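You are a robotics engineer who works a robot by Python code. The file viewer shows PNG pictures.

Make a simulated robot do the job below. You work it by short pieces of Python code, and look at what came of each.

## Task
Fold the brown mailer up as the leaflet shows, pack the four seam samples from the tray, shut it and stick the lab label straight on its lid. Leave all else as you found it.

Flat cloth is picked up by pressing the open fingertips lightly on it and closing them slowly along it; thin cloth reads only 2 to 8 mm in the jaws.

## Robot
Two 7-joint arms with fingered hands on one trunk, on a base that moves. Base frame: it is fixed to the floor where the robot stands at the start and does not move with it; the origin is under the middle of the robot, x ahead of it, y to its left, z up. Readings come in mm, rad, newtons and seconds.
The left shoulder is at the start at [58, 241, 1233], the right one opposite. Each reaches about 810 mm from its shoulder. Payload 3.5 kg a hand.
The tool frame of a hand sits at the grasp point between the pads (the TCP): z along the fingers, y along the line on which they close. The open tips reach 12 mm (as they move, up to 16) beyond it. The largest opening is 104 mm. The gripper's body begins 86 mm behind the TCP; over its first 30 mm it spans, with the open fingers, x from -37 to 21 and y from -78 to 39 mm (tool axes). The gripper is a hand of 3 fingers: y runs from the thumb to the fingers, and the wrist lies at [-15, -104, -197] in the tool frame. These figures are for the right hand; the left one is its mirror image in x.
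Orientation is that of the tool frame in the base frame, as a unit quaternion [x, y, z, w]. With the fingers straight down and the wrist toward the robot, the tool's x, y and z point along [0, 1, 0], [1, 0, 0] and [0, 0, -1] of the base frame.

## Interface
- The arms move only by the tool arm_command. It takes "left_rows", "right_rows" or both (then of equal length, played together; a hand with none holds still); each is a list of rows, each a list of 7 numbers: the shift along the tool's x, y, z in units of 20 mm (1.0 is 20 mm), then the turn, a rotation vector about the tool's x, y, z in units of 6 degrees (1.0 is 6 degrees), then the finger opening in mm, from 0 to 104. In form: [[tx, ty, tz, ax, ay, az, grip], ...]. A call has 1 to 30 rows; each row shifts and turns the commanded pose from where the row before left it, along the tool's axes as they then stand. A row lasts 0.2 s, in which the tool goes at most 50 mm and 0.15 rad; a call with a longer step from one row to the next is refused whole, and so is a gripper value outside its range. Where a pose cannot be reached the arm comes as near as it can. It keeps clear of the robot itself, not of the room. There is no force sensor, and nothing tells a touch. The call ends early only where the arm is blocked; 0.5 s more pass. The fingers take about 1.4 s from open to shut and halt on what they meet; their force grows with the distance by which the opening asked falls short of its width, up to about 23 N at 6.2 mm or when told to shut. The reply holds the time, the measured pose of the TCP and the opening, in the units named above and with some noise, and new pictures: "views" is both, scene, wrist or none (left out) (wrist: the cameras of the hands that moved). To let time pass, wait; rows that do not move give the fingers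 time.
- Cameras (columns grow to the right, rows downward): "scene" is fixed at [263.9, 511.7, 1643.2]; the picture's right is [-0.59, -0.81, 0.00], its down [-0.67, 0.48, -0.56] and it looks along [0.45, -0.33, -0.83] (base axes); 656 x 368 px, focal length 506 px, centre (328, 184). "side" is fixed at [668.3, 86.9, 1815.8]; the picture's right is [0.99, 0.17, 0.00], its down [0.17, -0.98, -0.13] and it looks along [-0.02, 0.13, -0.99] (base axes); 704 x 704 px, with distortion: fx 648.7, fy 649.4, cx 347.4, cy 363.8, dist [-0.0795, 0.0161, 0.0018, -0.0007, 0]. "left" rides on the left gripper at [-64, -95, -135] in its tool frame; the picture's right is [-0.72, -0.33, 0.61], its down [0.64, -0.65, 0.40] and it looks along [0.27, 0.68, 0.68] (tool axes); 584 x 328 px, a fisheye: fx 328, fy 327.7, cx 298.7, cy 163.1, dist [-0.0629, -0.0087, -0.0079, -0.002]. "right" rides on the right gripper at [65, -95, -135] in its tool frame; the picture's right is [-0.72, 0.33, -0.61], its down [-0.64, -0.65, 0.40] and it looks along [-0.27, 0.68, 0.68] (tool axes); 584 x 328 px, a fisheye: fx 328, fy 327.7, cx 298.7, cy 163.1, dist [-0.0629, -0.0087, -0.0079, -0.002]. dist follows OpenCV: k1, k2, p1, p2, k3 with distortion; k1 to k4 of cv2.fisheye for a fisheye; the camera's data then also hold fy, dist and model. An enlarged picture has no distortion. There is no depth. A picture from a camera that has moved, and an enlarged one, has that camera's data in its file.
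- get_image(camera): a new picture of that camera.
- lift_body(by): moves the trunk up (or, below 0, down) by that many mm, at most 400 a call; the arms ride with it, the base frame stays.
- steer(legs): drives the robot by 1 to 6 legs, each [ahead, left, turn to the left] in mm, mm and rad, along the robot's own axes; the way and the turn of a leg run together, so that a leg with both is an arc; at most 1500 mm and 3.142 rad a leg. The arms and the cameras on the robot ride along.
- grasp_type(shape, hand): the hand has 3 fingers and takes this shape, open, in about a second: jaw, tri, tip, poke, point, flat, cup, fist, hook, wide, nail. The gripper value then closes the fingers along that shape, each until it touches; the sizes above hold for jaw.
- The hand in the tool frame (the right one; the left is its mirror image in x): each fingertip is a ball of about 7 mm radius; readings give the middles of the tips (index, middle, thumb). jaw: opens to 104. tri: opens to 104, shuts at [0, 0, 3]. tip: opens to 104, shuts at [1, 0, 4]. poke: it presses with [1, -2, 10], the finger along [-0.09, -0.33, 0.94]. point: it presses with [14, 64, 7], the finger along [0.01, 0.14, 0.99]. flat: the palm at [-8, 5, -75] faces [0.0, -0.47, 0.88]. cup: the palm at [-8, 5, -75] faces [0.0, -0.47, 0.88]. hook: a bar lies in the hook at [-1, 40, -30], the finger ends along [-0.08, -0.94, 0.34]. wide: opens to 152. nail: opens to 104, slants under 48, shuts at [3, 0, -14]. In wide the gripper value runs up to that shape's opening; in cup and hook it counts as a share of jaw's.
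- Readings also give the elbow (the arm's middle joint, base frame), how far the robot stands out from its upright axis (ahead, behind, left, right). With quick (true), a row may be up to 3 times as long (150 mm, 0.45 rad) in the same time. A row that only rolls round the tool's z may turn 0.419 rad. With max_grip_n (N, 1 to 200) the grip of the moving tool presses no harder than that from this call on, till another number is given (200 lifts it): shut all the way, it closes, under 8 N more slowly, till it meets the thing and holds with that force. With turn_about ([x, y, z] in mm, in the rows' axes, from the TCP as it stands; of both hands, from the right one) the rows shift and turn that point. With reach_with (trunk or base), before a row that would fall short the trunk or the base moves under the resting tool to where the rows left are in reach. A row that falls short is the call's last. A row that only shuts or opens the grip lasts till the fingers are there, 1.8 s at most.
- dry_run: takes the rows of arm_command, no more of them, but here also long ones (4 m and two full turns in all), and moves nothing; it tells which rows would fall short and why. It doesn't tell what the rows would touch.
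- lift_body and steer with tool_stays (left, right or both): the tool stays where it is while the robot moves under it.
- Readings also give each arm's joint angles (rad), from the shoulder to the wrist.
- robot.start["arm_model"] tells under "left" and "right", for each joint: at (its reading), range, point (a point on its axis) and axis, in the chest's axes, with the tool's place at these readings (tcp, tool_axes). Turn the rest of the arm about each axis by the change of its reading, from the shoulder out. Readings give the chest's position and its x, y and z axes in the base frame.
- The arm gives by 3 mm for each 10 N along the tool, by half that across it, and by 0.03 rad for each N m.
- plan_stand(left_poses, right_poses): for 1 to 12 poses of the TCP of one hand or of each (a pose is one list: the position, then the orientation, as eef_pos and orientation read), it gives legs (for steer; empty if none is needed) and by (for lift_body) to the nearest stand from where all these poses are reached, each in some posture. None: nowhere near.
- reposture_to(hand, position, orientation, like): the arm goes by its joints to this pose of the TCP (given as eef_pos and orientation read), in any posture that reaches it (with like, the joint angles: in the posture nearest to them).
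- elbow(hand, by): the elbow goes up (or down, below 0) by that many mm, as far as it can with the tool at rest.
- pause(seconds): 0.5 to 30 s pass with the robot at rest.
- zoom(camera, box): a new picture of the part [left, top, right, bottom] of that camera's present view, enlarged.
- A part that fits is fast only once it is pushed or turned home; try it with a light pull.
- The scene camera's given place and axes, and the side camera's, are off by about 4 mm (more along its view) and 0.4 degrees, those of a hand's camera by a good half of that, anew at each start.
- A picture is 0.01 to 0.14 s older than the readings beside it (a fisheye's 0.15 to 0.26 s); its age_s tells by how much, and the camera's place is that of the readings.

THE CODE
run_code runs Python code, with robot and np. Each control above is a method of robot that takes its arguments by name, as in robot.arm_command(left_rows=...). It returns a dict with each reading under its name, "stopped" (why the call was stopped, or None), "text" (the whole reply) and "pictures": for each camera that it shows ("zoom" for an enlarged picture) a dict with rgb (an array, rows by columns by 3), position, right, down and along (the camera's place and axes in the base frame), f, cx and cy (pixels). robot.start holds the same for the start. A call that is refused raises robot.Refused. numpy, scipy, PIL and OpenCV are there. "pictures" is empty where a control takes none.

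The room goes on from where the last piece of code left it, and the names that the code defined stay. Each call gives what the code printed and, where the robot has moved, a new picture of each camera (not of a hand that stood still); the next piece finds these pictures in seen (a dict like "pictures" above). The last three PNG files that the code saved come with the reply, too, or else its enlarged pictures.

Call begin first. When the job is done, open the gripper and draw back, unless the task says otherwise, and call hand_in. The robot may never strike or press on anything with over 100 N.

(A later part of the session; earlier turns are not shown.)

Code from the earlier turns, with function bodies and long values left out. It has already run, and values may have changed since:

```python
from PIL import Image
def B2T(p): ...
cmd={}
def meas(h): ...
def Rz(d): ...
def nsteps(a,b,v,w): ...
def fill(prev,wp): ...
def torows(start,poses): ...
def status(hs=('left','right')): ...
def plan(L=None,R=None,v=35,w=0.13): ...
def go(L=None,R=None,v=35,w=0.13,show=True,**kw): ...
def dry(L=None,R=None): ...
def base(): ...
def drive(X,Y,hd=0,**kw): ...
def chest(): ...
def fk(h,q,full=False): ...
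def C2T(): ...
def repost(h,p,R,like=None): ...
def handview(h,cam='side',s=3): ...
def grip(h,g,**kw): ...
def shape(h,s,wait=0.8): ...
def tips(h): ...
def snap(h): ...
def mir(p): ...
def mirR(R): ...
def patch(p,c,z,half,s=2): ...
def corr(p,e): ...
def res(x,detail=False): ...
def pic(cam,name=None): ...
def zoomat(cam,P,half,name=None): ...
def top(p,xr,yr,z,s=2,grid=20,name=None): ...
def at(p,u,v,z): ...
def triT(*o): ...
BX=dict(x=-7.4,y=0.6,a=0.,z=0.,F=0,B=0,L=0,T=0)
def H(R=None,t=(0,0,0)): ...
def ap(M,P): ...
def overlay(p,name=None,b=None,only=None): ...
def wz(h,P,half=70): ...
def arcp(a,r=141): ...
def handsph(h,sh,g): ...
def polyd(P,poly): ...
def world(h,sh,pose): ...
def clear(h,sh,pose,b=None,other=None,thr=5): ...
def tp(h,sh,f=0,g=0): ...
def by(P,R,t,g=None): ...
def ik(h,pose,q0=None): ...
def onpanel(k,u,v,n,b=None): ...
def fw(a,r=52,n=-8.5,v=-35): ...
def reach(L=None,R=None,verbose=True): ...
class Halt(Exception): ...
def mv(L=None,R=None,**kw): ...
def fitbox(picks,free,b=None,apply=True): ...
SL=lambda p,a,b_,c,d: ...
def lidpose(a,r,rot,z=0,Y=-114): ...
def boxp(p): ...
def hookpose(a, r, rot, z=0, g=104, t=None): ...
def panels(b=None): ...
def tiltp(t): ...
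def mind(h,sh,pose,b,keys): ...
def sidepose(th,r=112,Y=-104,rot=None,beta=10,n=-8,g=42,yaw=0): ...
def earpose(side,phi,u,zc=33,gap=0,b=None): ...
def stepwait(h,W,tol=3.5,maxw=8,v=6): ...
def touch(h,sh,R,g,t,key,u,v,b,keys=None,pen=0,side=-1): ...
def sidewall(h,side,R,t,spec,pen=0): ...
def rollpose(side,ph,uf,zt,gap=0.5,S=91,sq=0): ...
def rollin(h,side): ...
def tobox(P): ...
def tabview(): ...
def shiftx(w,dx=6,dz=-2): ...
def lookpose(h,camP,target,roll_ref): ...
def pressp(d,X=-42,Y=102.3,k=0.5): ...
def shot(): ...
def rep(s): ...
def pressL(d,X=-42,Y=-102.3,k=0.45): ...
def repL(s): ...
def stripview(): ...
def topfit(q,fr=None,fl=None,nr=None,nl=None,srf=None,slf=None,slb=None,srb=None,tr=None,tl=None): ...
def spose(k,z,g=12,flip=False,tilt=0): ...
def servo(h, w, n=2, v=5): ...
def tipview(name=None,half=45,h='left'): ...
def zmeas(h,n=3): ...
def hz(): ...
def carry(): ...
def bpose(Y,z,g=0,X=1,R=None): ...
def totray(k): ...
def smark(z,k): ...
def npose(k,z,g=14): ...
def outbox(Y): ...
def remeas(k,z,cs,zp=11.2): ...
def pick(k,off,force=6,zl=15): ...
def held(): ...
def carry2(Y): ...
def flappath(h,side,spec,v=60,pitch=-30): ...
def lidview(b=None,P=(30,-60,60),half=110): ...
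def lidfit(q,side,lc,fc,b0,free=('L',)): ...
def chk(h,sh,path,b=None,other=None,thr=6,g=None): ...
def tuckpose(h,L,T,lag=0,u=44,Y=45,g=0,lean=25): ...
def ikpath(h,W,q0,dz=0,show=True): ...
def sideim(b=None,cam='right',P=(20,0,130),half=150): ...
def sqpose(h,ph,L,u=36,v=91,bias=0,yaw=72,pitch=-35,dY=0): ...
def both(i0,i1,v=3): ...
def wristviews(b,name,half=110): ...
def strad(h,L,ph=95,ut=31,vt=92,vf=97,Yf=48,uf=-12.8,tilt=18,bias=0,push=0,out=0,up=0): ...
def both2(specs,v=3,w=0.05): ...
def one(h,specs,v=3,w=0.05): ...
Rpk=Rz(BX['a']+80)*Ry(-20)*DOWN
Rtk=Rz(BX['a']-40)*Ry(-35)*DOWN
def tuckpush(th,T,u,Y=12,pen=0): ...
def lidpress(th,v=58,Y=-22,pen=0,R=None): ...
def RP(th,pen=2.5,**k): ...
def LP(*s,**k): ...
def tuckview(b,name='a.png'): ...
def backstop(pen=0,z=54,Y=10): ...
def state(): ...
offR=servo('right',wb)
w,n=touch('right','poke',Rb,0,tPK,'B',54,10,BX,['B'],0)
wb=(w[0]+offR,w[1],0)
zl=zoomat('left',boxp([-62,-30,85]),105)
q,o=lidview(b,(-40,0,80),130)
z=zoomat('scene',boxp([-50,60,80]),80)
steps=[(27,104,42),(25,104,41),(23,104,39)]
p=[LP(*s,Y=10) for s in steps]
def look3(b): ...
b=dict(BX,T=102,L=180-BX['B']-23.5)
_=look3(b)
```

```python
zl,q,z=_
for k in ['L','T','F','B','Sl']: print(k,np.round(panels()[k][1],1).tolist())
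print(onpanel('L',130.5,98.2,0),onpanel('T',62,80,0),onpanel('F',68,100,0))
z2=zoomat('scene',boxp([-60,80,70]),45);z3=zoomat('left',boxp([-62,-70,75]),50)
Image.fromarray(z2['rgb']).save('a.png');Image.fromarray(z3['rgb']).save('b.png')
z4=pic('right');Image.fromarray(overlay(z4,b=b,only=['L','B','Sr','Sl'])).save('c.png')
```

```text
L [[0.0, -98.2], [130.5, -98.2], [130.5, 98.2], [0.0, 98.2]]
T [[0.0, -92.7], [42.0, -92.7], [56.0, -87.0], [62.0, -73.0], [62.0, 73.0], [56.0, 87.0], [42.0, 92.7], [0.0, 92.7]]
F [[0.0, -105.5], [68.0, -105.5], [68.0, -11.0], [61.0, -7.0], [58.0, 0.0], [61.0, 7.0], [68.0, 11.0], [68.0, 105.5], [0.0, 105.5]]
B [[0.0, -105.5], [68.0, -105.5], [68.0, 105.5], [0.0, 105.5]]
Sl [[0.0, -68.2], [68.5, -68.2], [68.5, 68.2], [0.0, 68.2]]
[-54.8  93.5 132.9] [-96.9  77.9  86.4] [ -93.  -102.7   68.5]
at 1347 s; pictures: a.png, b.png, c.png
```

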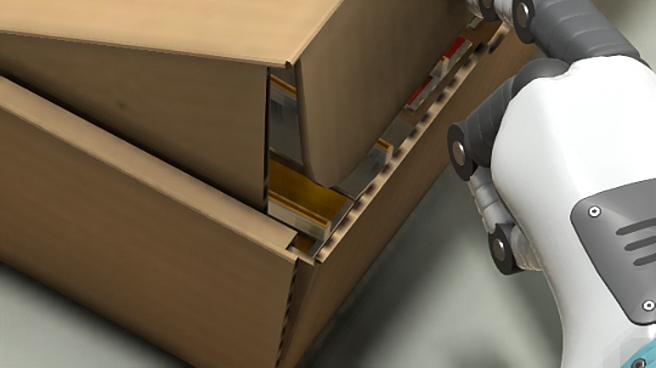

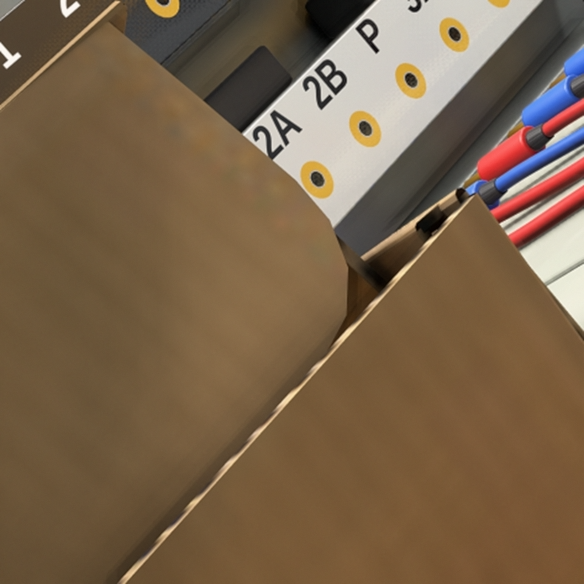

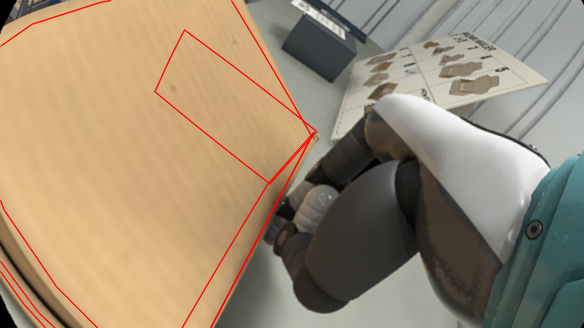

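```python
picks=[(q,'L',(130.5,98.2,-.7),(271,186)),(q,'L',(130.5,-98.2,-.7),(335,575)),(q,'L',(0,98.2,-.7),(476,148)),(q,'L',(0,-98.2,-.7),(538,512)),
(q,'F',(68,105.5,0),(290,567)),(q,'F',(68,-105.5,0),(229,174)),(q,'T',(42,92.7,0),(256,197)),
(z,'L',(130.5,98.2,-.7),(322,175)),(z,'L',(0,98.2,-.7),(117,152)),(z,'F',(68,-105.5,0),(329,280)),(z,'F',(68,105.5,0),(517,37)),
(z2,'T',(42,92.7,0),(304,164)),(z2,'T',(56,87,0),(321,187)),
(z3,'T',(42,-92.7,0),(329,220)),(z3,'T',(56,-87,0),(348,267)),(z3,'F',(68,105.5,0),(476,196)),(z3,'L',(130.5,-98.2,0),(125,3))]
o=fitbox(picks,['x','y','a','L','T','F','B'],b=b,apply=False)
bb=dict(b,**o)
print('theta',180-bb['B']-bb['L'])
for k,uv in [('T',(62,0,-.7)),('T',(62,70,-.7)),('F',(68,50,.7))]:
    P=onpanel(k,*uv,bb); 
    M=Rz(-bb['a']).apply(P-[bb['x'],bb['y'],0]);print(k,M)
print(clear('left','point',meas('left')+(104,) if len(meas('left'))==2 else meas('left'),bb,thr=10))
print(clear('right','poke',cmd['right'],bb,thr=10))
Image.fromarray(np.hstack([overlay(z3,b=bb,only=['L','T','F']),overlay(zl,b=bb,only=['L','T','F'])])).save('a.png')
Image.fromarray(np.hstack([overlay(z2,b=bb,only=['L','T','F']),overlay(z,b=bb,only=['L','T','F','Sl'])])).save('b.png')
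```

```text
{'x': 1.2, 'y': -12.1, 'a': -4.3, 'L': 51.1, 'T': 105.9, 'F': 73.8, 'B': 102.0} res [  0.   3.   3.   1.  -1.  -2.   6.  -5.   5.  -2.   0.   2.   1.  -0. -10.   3.  -4.   3.   0.   1.  -4.  -2.  -1.   6.  -5.   5. -25. -31.   3.
   0.   1.  -1.   3.  -5.]
theta 26.9
T [-76.3   0.   65.6]
T [-76.3  70.   65.6]
F [-85.  -50.   66.3]
T-I3 3.0
B-I3 -3.8; L-I3 -1.5
at 1347 s; pictures: a.png, b.png
```

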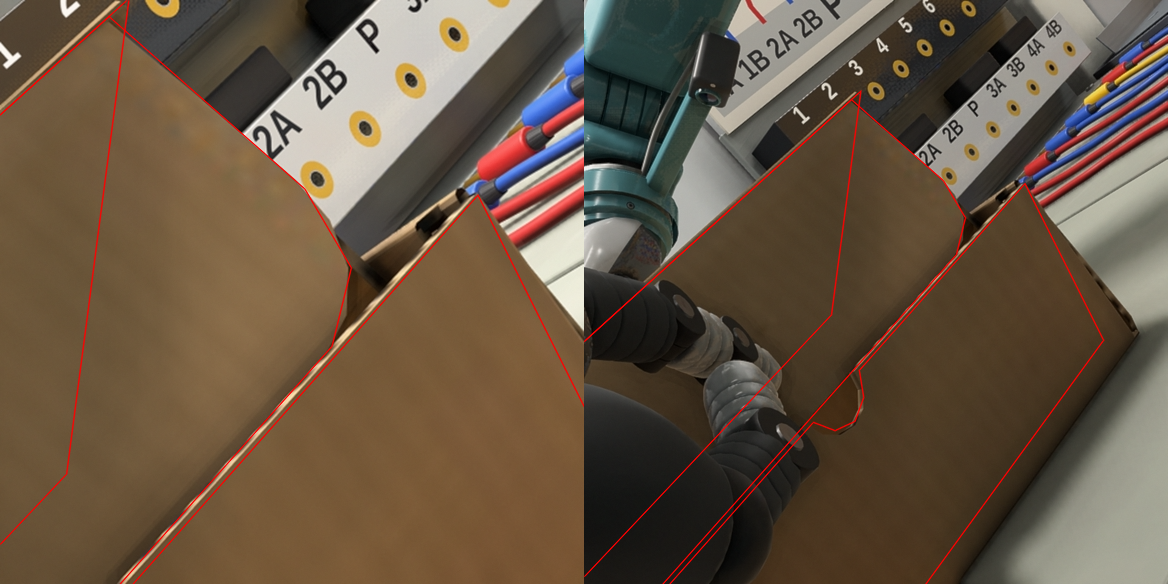

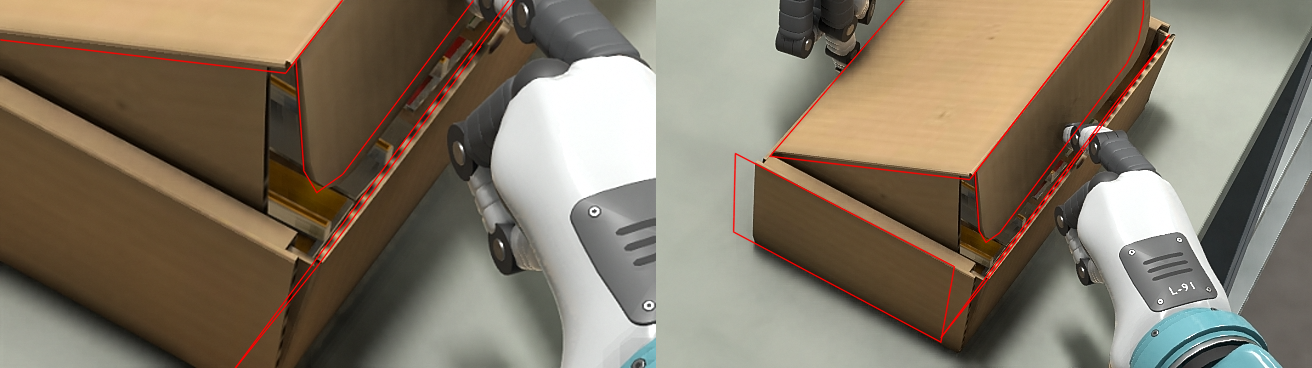

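```python
picks2=[p for p in picks if not (p[0] is z2 and p[2][0]==56)]+[(zl,'F',(0,105.5,-.7),(550,332))]
o=fitbox(picks2,['x','y','a','L','T','F'],b=b,apply=False)
bb=dict(b,**o)
print('theta',180-bb['B']-bb['L'])
def inb(P,bb): return Rz(-bb['a']).apply(np.array(P)-[bb['x'],bb['y'],0])
for k,uv in [('T',(62,0,-.7)),('F',(68,50,.7))]:
    print(k,inb(onpanel(k,*uv,bb),bb))
tl=tips('left')[0];print('tip',inb(tl,bb), 'on tuck',ap(np.linalg.inv(panels(bb)['T'][0]),tl))
print(clear('left','point',cmd['left'],bb,thr=14))
print(clear('right','poke',cmd['right'],bb,thr=10))
nT=panels(bb)['T'][0][:3,2];print('tuck normal',nT,'in tool',Rtk.inv().apply(nT),'finger dir',Rtk.apply([0,.14,.99]))
```

```text
{'x': -12.4, 'y': -10.5, 'a': -4.7, 'L': 63.7, 'T': 105.2, 'F': 84.2} res [  0.   1.   1.  -0.   1.  -3.   6.  -5.   1.  -2.  -2.   1.   1.  -2. -10.   4.  -6.   1.   2.   1.  -1.  -3.  -3.   8. -24. -31.   3.   1.  -2.
 -15.   3.  -6.  -0.  -1.]
theta 26.200000000000003
T [-63.   -0.   65.7]
F [-72.9 -50.   68.5]
tip [-69.    9.3  86.9] on tuck [ 42.3   9.3 -10.6]
F-I3 12.4; T-I3 2.2
B-I3 -2.0; L-I3 -1.8
tuck normal [ 1.  -0.1 -0.2] in tool [0.6 0.5 0.6] finger dir [ 0.5 -0.5 -0.7]
at 1347 s; pictures: none, as the robot has not moved
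```

```python
steps=[(21.5,103,39),(20,102,39)]
p=[LP(*s,Y=10) for s in steps]
for s,a in zip(steps,p): print(tobox(a[0]).round(1),clear('left','point',a,bb,thr=8))
mv(L=p,v=4)
b=dict(bb,T=102,L=180-BX['B']-23.5)
_=look3(b)
print(inb(tips('left')[0],bb))
```

```text
[-99.7  50.5  48.3] T-I3 2.6
[-100.7   50.5   45. ] F-I3 5.6; T-I3 2.9
left pos [-111.1   49.5   44.5] err [ 0.1  0.2 -0.5] rot err deg [-0.2  0.1  0.1] grip 96.0 J [-0.2, 0.25, -0.35, 2.15, 0.64, -0.56, -0.55]
[-70.7  11.3  80.2]
at 1348 s; pictures: scene, left, side, a.png, b.png, c.png
```

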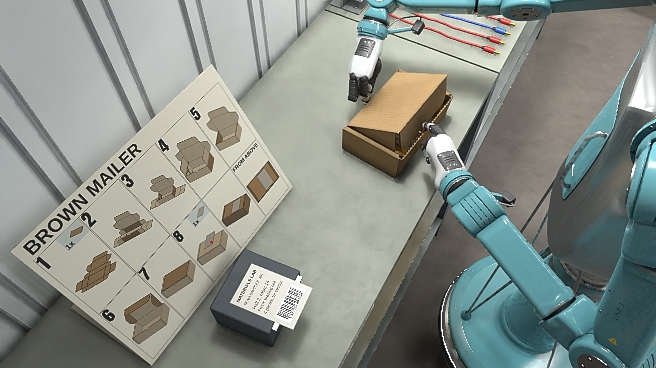

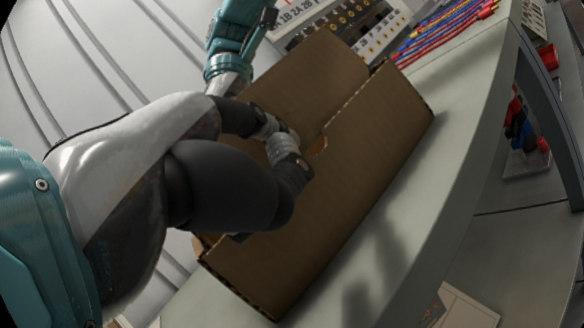

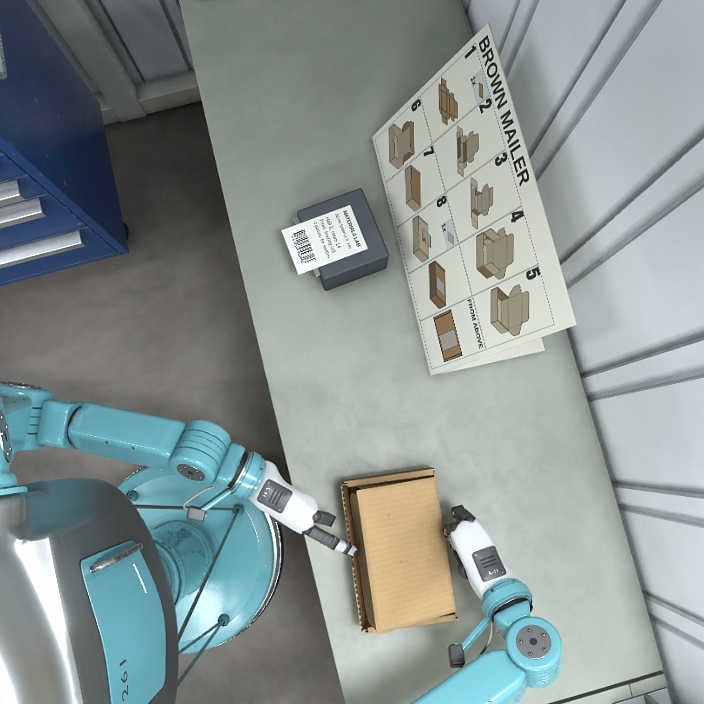

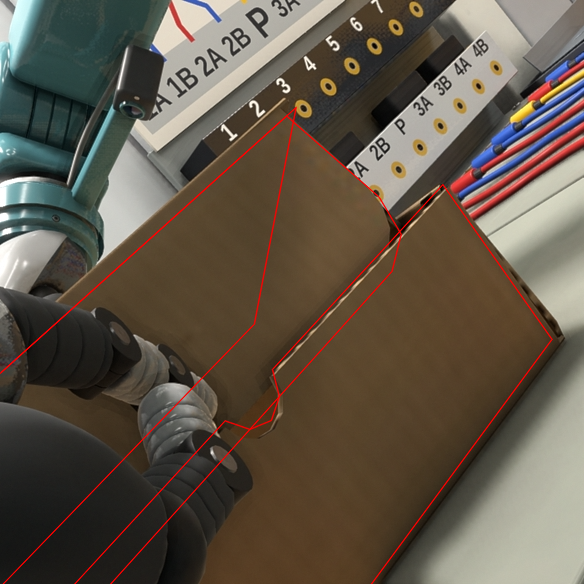

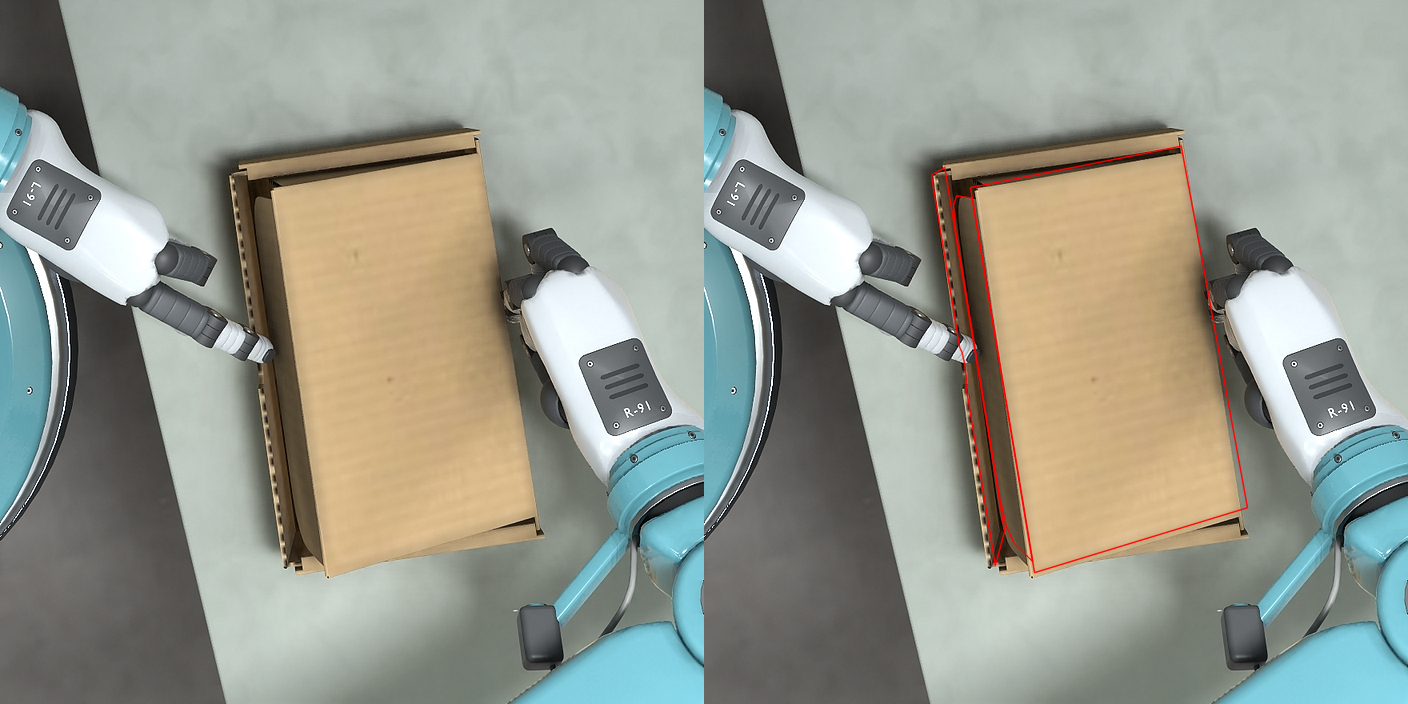

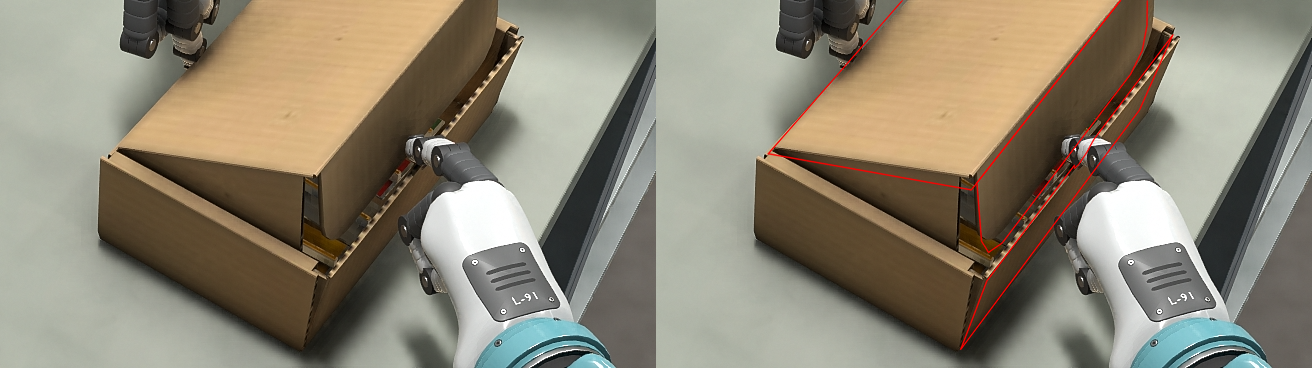

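```python
zl,q,z=_
z5=zoomat('left',boxp([-70,-12,68]),26);z3=zoomat('left',boxp([-62,-80,75]),50)
Image.fromarray(np.hstack([z5['rgb'],z3['rgb']])).save('a.png')
print(inb(B2T(z5['position']),bb))
z2=zoomat('scene',boxp([-60,70,70]),40)
Image.fromarray(z2['rgb']).save('b.png')
q2=zoomat('side',boxp([-60,0,70]),60);Image.fromarray(q2['rgb']).save('c.png')
```

```text
[-269.3   97.    98.9]
at 1348 s; pictures: a.png, b.png, c.png
```

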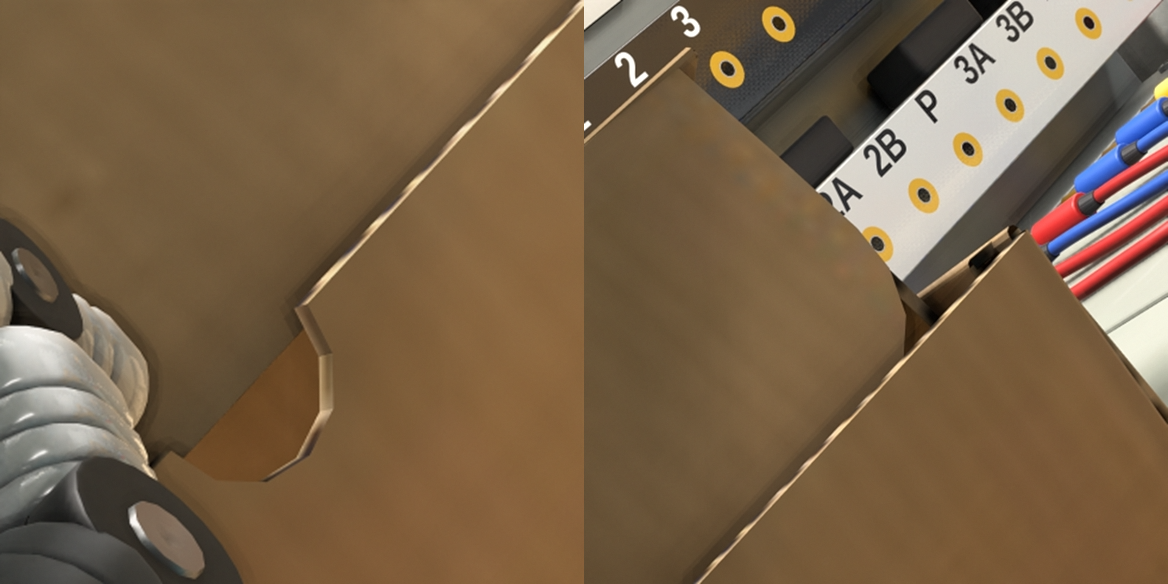

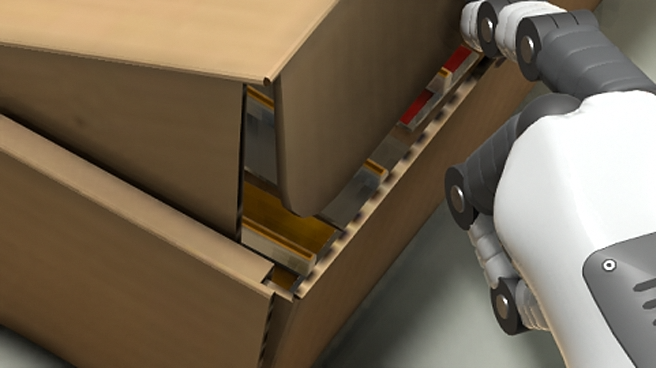

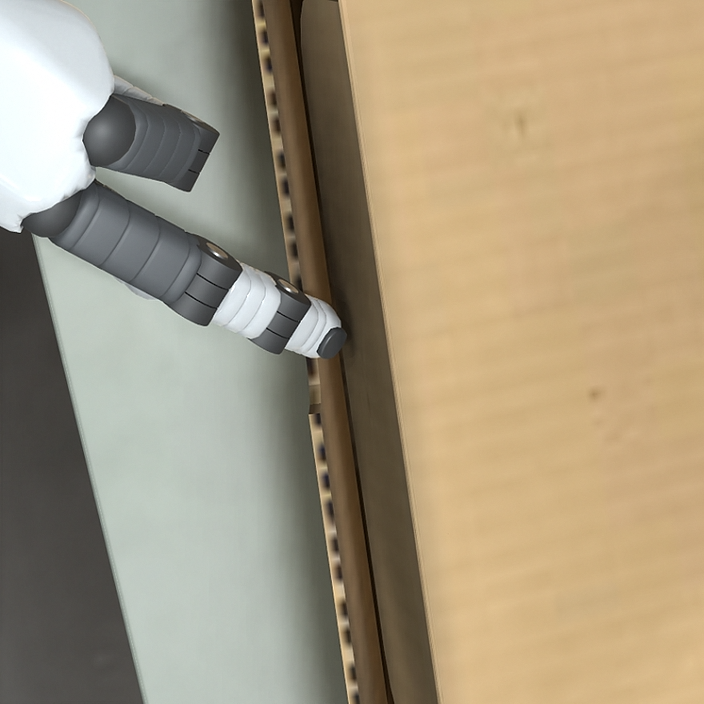

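```python
picks=[(q,'L',(130.5,98.2,-.7),(272,188)),(q,'L',(130.5,-98.2,-.7),(329,578)),(q,'L',(0,98.2,-.7),(478,154)),(q,'L',(0,-98.2,-.7),(534,518)),
(q,'F',(68,105.5,0),(286,568)),(q,'F',(68,-105.5,0),(231,175)),(q,'T',(42,92.7,0),(258,197)),
(z,'L',(130.5,98.2,-.7),(321,175)),(z,'L',(0,98.2,-.7),(117,149)),(z,'F',(68,-105.5,0),(329,278)),(z,'F',(68,105.5,0),(522,37)),
(z3,'T',(42,-92.7,0),(891-584,275)),(z3,'T',(56,-87,0),(905-584,318)),(z3,'F',(68,105.5,0),(1025-584,230)),(z3,'L',(130.5,-98.2,0),(690-584,50)),(z5,'F',(68,11,0),(302,305)),(z5,'F',(68,-11,0),(165,453))]
o=fitbox(picks,['x','y','a','L','T','F'],b=bb,apply=False)
BX.update(bb);BX.update(o);state() if 0 else None
print('theta',180-BX['B']-BX['L'],tobox(tips('left')[0]))
c=cmd['left'];d=Rz(BX['a']).apply([-0.8,2.5,-7.5])
w1=(c[0]+d,c[1],104)
print(clear('left','point',c,BX,thr=8),'|',clear('left','point',w1,BX,thr=8))
mv(L=[w1],v=4)
print(tobox(tips('left')[0]))
z5=zoomat('left',boxp([-70,-2,68]),36)
z2=zoomat('scene',boxp([-60,50,70]),60)
Image.fromarray(z5['rgb']).save('a.png');Image.fromarray(overlay(z2,only=['L','T','F'])).save('b.png')
```

```text
{'x': -13.0, 'y': -10.6, 'a': -5.8, 'L': 64.6, 'T': 105.7, 'F': 83.9} res [  0.  -3.   0.  -5.   2.  -6.   6.  -7.  -1.  -4.  -2.  -3.   2.  -4. -12.   7.  -6.   0.  -2.   3.  -2.   1. -27. -34.   2.   2.  -2.  -9.   6.
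  -2.  -1. -13.  -1. -14.]
theta 25.30000000000001 [-70.3  10.1  80.2]
F-I3 6.0; T-I3 3.0 | F-I3 -1.4; T-I3 2.6
left pos [-110.9   52.3   37.6] err [0.9 0.5 0.1] rot err deg [-0.4 -0.  -0.1] grip 96.0 J [-0.2, 0.27, -0.35, 2.13, 0.67, -0.53, -0.56]
[-70.3  11.8  74.2]
at 1349 s; pictures: scene, left, side, a.png, b.png
```

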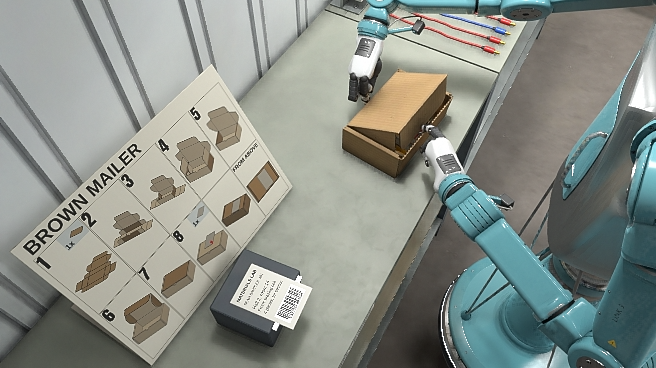

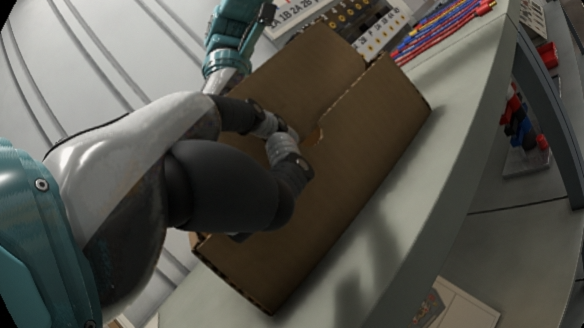

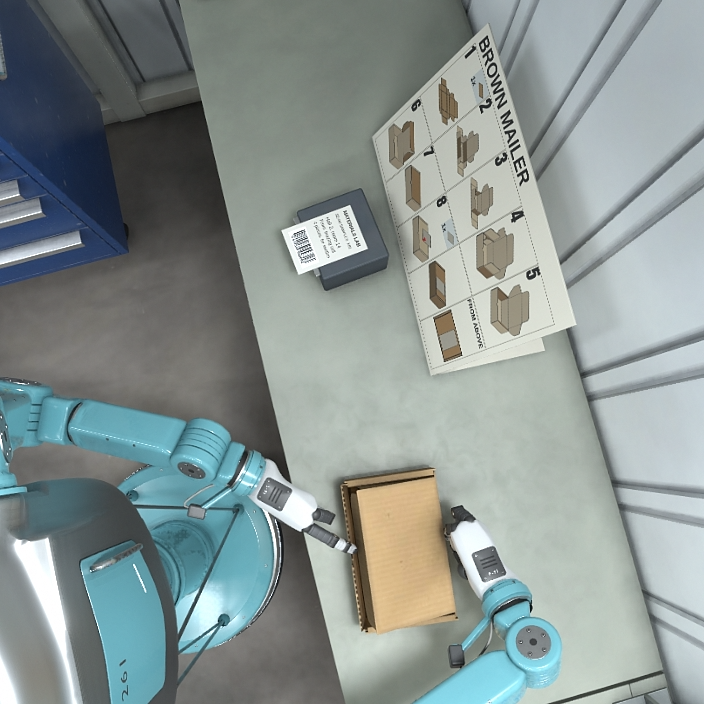

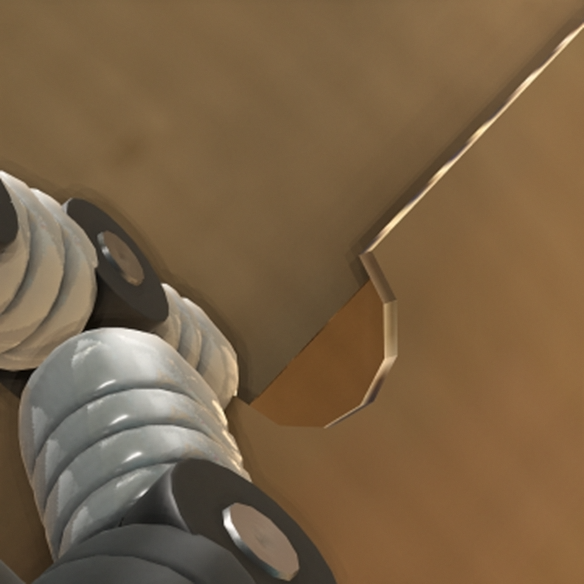

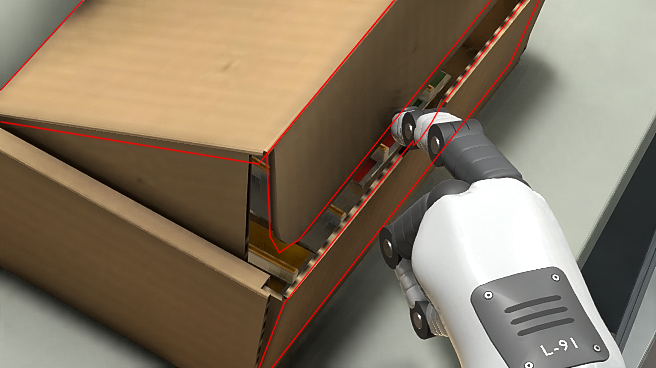

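```python
c=cmd['left'];mv(L=[(c[0]+[0,0,-0.8],c[1],104)],v=4)
print('Rpk z',Rpk.apply([0,0,1]),'y',Rpk.apply([0,1,0]),'finger',Rpk.apply([-.09,-.33,.94]))
oth=('point',cmd['left'])
for v in (70,90,105):
  for th in (26,15,0):
    w,bq=lidpress(th,v=v,Y=-10)
    print(v,th,tobox(w[0]).round(),clear('right','poke',w,bq,other=oth,thr=8))
c=cmd['right'];ex=Rz(BX['a']).apply([1,0,0])
wl=RP(26,pen=-8,v=90,Y=-10)
path=[(c[0]+ex*6,c[1],0),(c[0]+ex*8+[0,0,35],c[1],0),(wl[0]+[15,0,12],wl[1],0),wl]
print(chk('right','poke',path,BX,other=oth,thr=4),reach(None,path))
```

```text
left pos [-111.4   52.9   36.7] err [0.4 1.1 0. ] rot err deg [-0.5 -0.4  0.2] grip 0.1 J [-0.2, 0.27, -0.36, 2.13, 0.67, -0.52, -0.56]
Rpk z [ 0.1  0.3 -0.9] y [0.2 0.9 0.3] finger [ 0.1 -0.  -1. ]
70 26 [  8. -11. 110.] L-I3 0.0
70 15 [  2. -11.  97.] L-I3 0.0
70 0 [ -2. -11.  79.] L-I3 0.0
90 26 [-10. -11. 118.] L-I3 0.0
90 15 [-17. -11. 102.] L-I3 0.0
90 0 [-22. -11.  79.] L-I3 0.0
105 26 [-23. -11. 125.] L-I3 0.0
105 15 [-32. -11. 106.] L-I3 0.0
105 0 [-37. -11.  79.] L-I3 0.0
0 True
at 1350 s; pictures: scene, left, side
```

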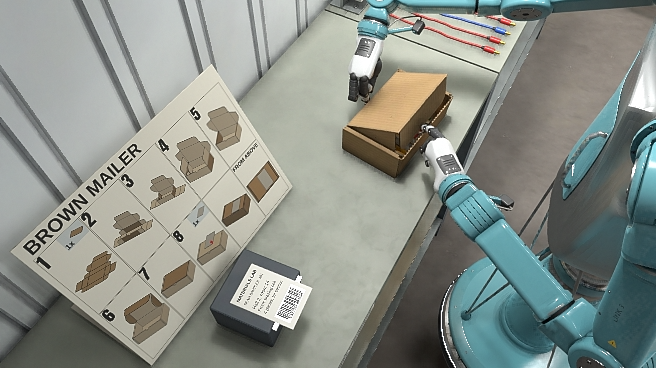

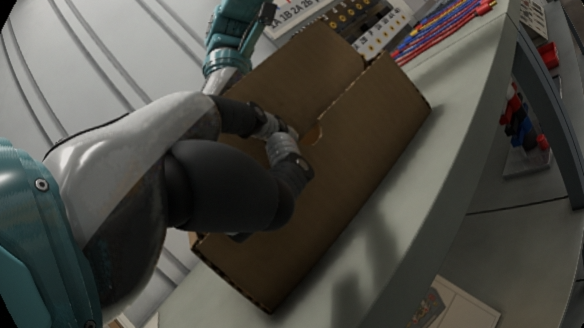

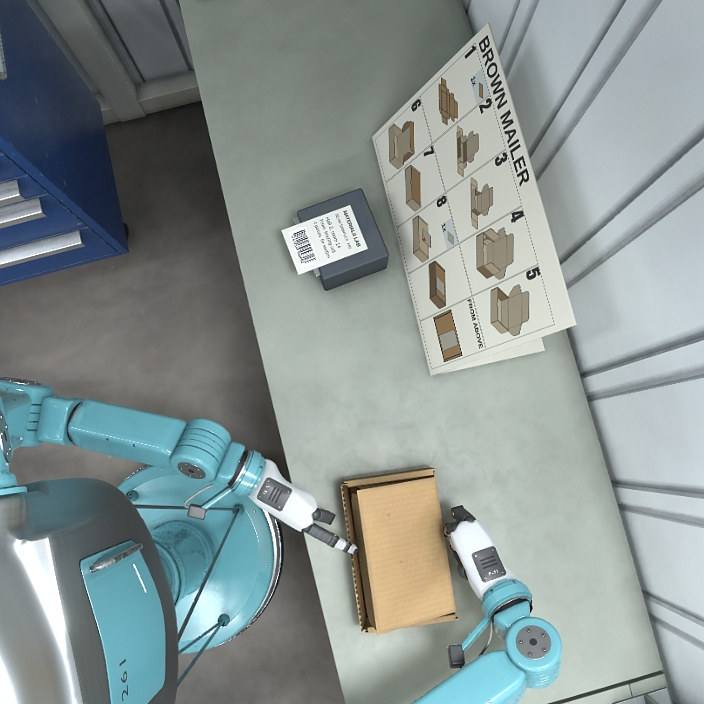

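```python
mv(R=[path[0]],v=5)
z5=zoomat('left',boxp([-70,-2,68]),36)
z2=zoomat('scene',boxp([-60,50,70]),60)
Image.fromarray(z5['rgb']).save('a.png');Image.fromarray(overlay(z2,only=['L','T','F'])).save('b.png')
```

```text
right pos [67.7 -2.4 59.3] err [-1.7  0.1 -0.2] rot err deg [ 0.2 -0.2  0.4] grip 0.0 J [1.3, -0.1, -0.68, 0.22, 1.49, -1.36, -1.52]
at 1351 s; pictures: scene, right, side, a.png, b.png
```

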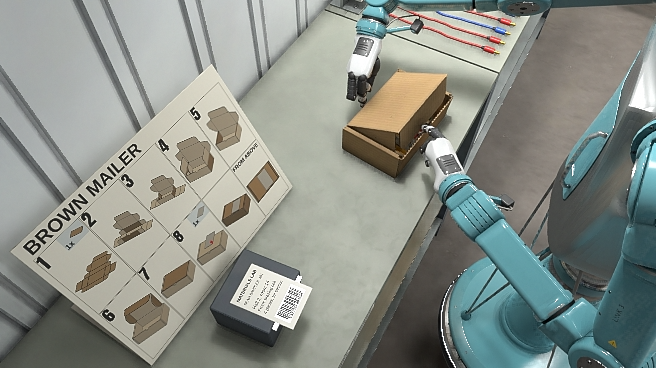

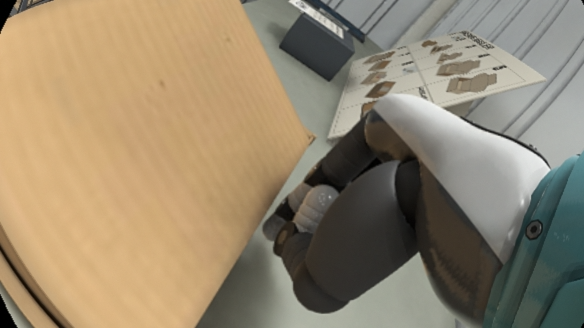

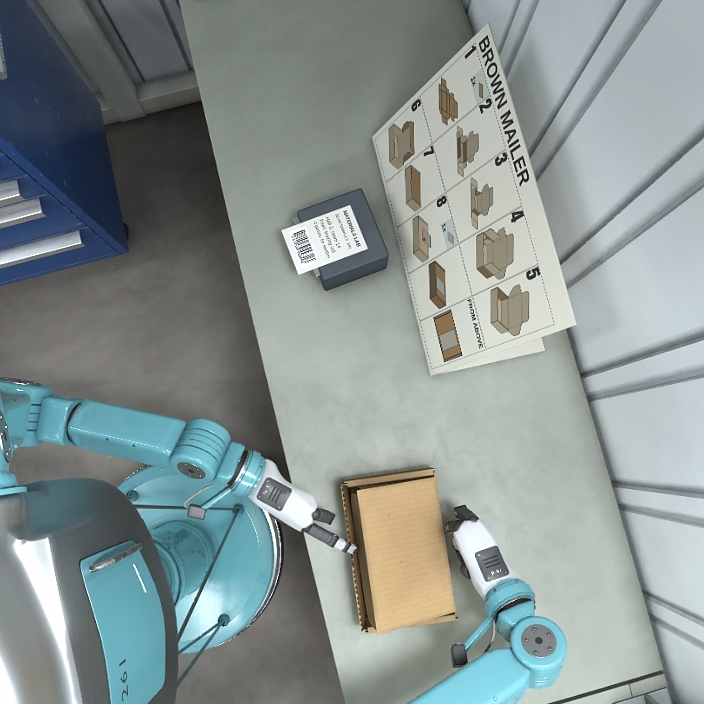

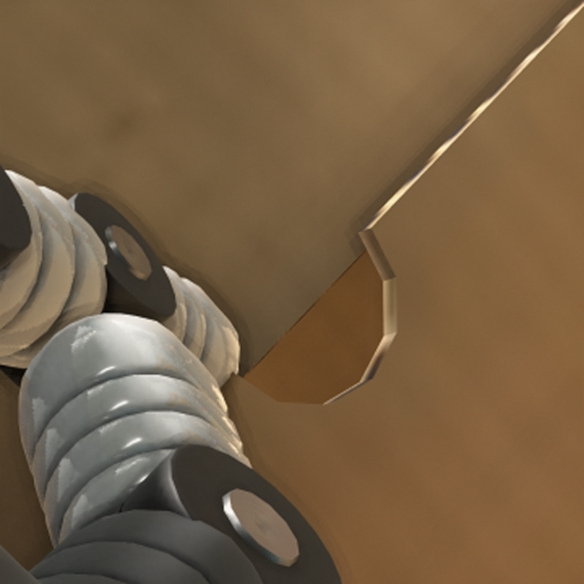

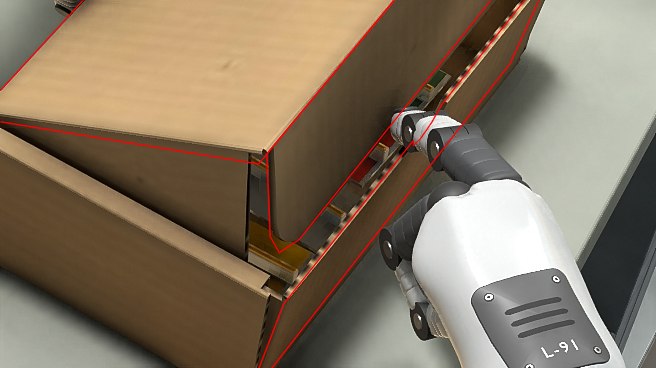

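```python
mv(R=path[1:],v=25,w=0.1)
mv(R=[RP(th,pen=1,v=90,Y=-10) for th in (26,23,20)],v=5)
b=dict(BX,L=180-BX['B']-20,T=101)
_=look3(b)
```

```text
right pos [-21.3 -20.3 124.6] err [-0.9 -0.1 -2.2] rot err deg [-0.3 -0.2  0.4] grip 0.0 J [0.8, 0.47, -0.74, 1.73, 1.36, -1.07, -0.66]
right pos [-28.1 -20.7 110.5] err [ 0.5 -1.4  0.2] rot err deg [-0.  -0.3  0.2] grip 0.0 J [0.76, 0.48, -0.74, 1.74, 1.35, -1.04, -0.68]
at 1354 s; pictures: scene, right, left, side, a.png, b.png, c.png
```

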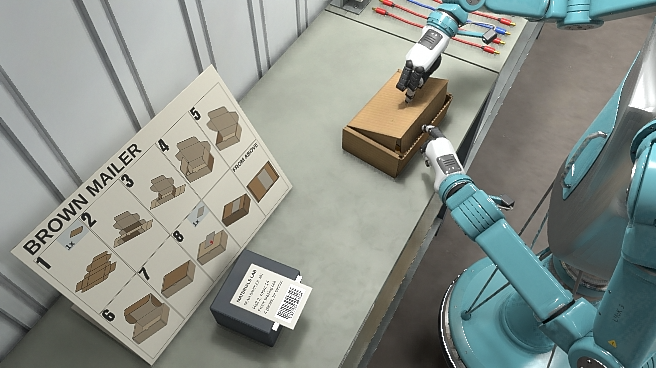

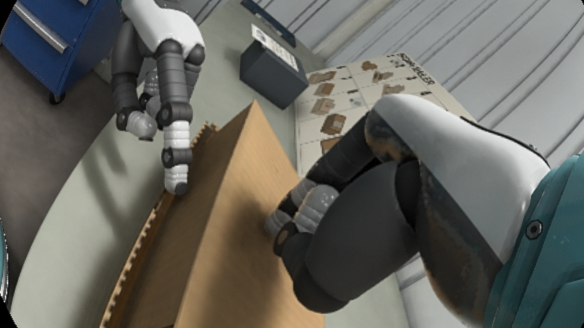

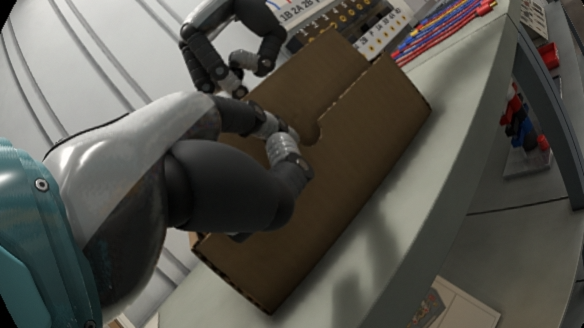

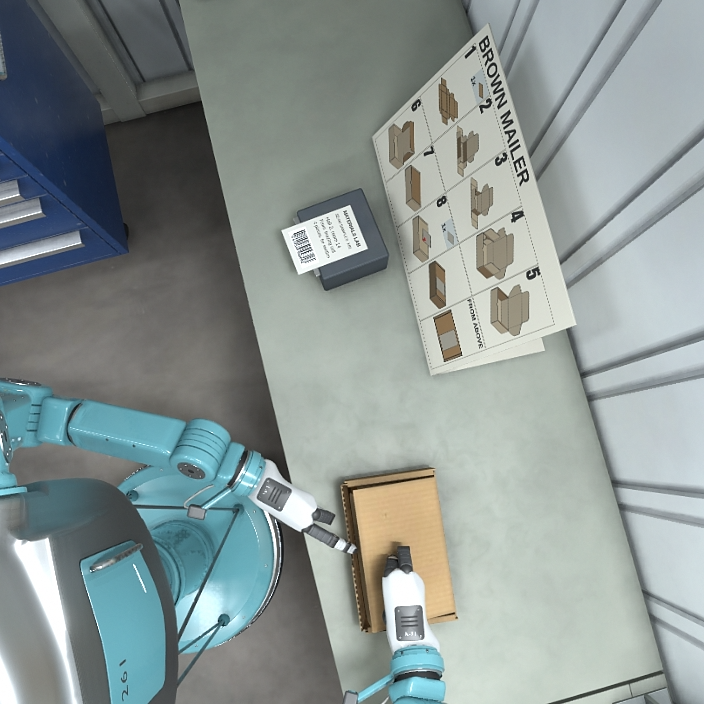

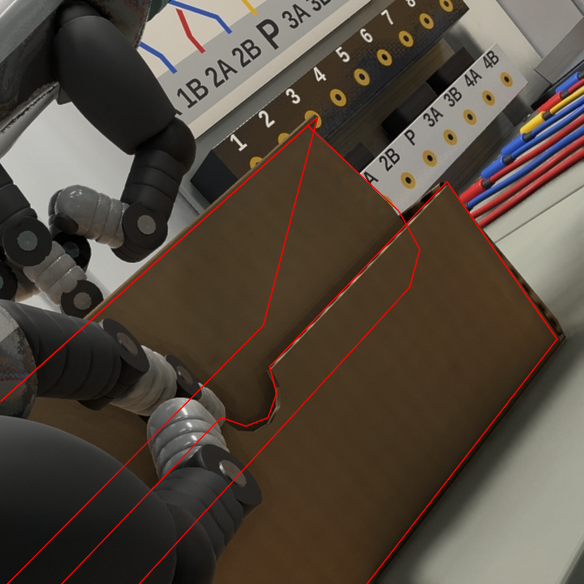

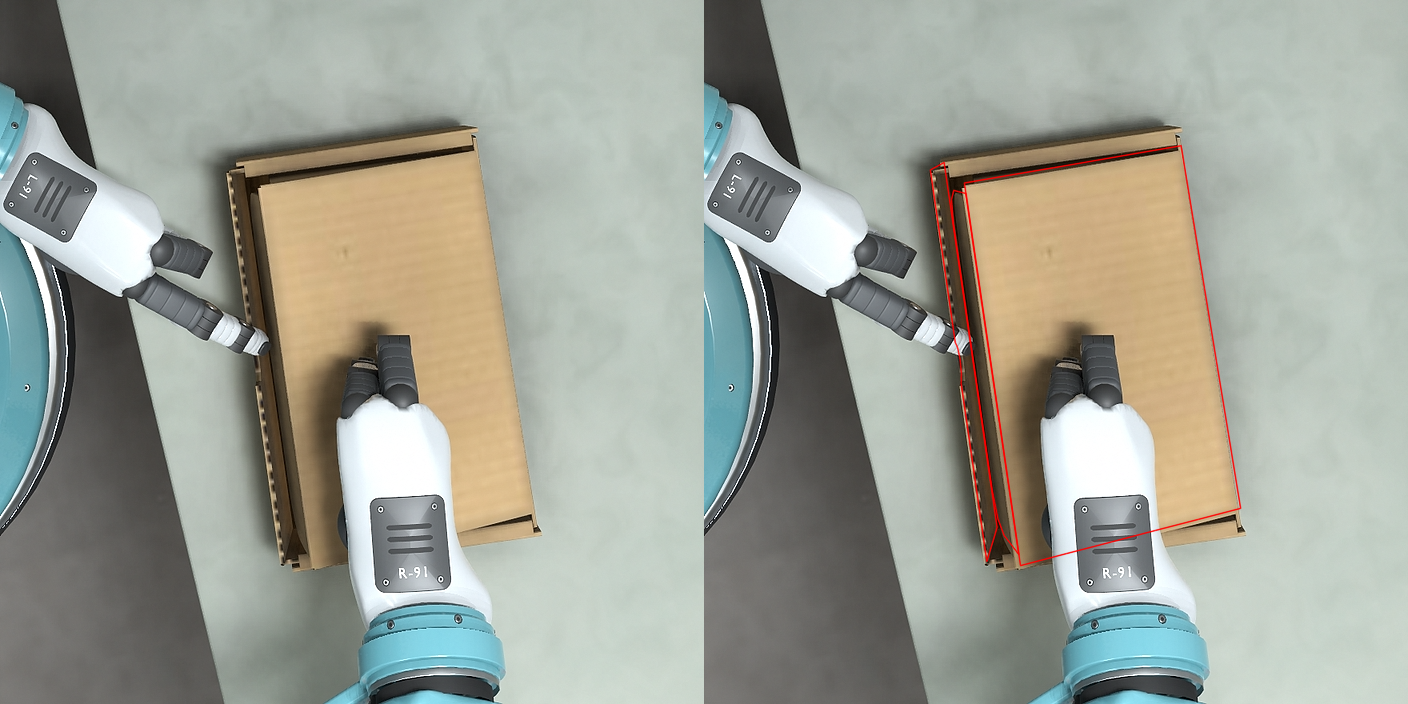

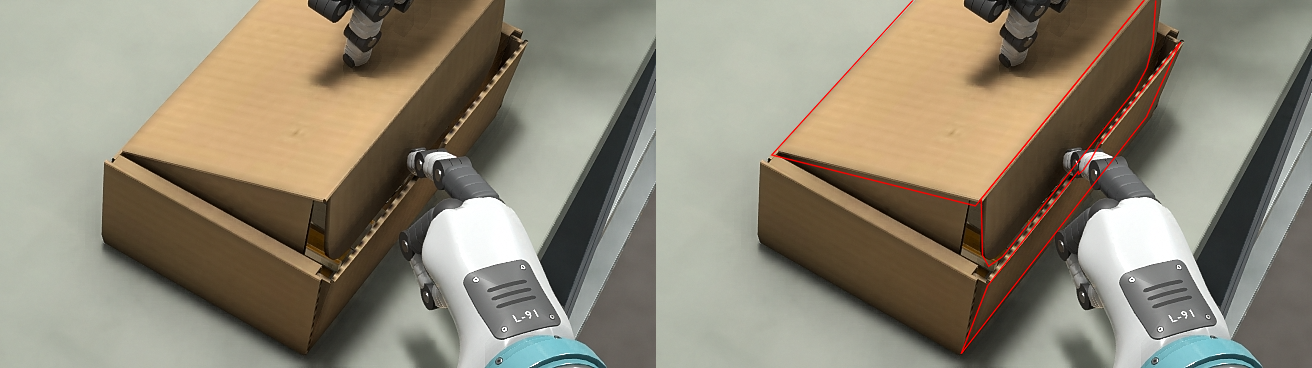

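```python
mv(R=[RP(th,pen=1,v=90,Y=-10) for th in (18,16)],v=5)
c=cmd['left'];ex=Rz(BX['a']).apply([1,0,0])
mv(L=[(c[0]+[0,0,5],c[1],104),(c[0]+[0,0,6]-ex*14,c[1],104),(c[0]+[0,0,6]-ex*22,c[1],104)],v=5)
b=dict(BX,L=180-BX['B']-16.5,T=95)
_=look3(b)
```

```text
right pos [-28.9 -19.5 106.8] err [ 2.1 -0.4  2.4] rot err deg [-0.1 -0.4  0.4] grip 0.0 J [0.75, 0.48, -0.75, 1.74, 1.35, -1.03, -0.69]
left pos [-132.6   53.2   41.6] err [ 1.  -0.8 -1.1] rot err deg [-0.2  0.2  0.3] grip 0.1 J [-0.28, 0.28, -0.35, 2.2, 0.63, -0.53, -0.55]
at 1357 s; pictures: scene, right, left, side, a.png, b.png, c.png
```

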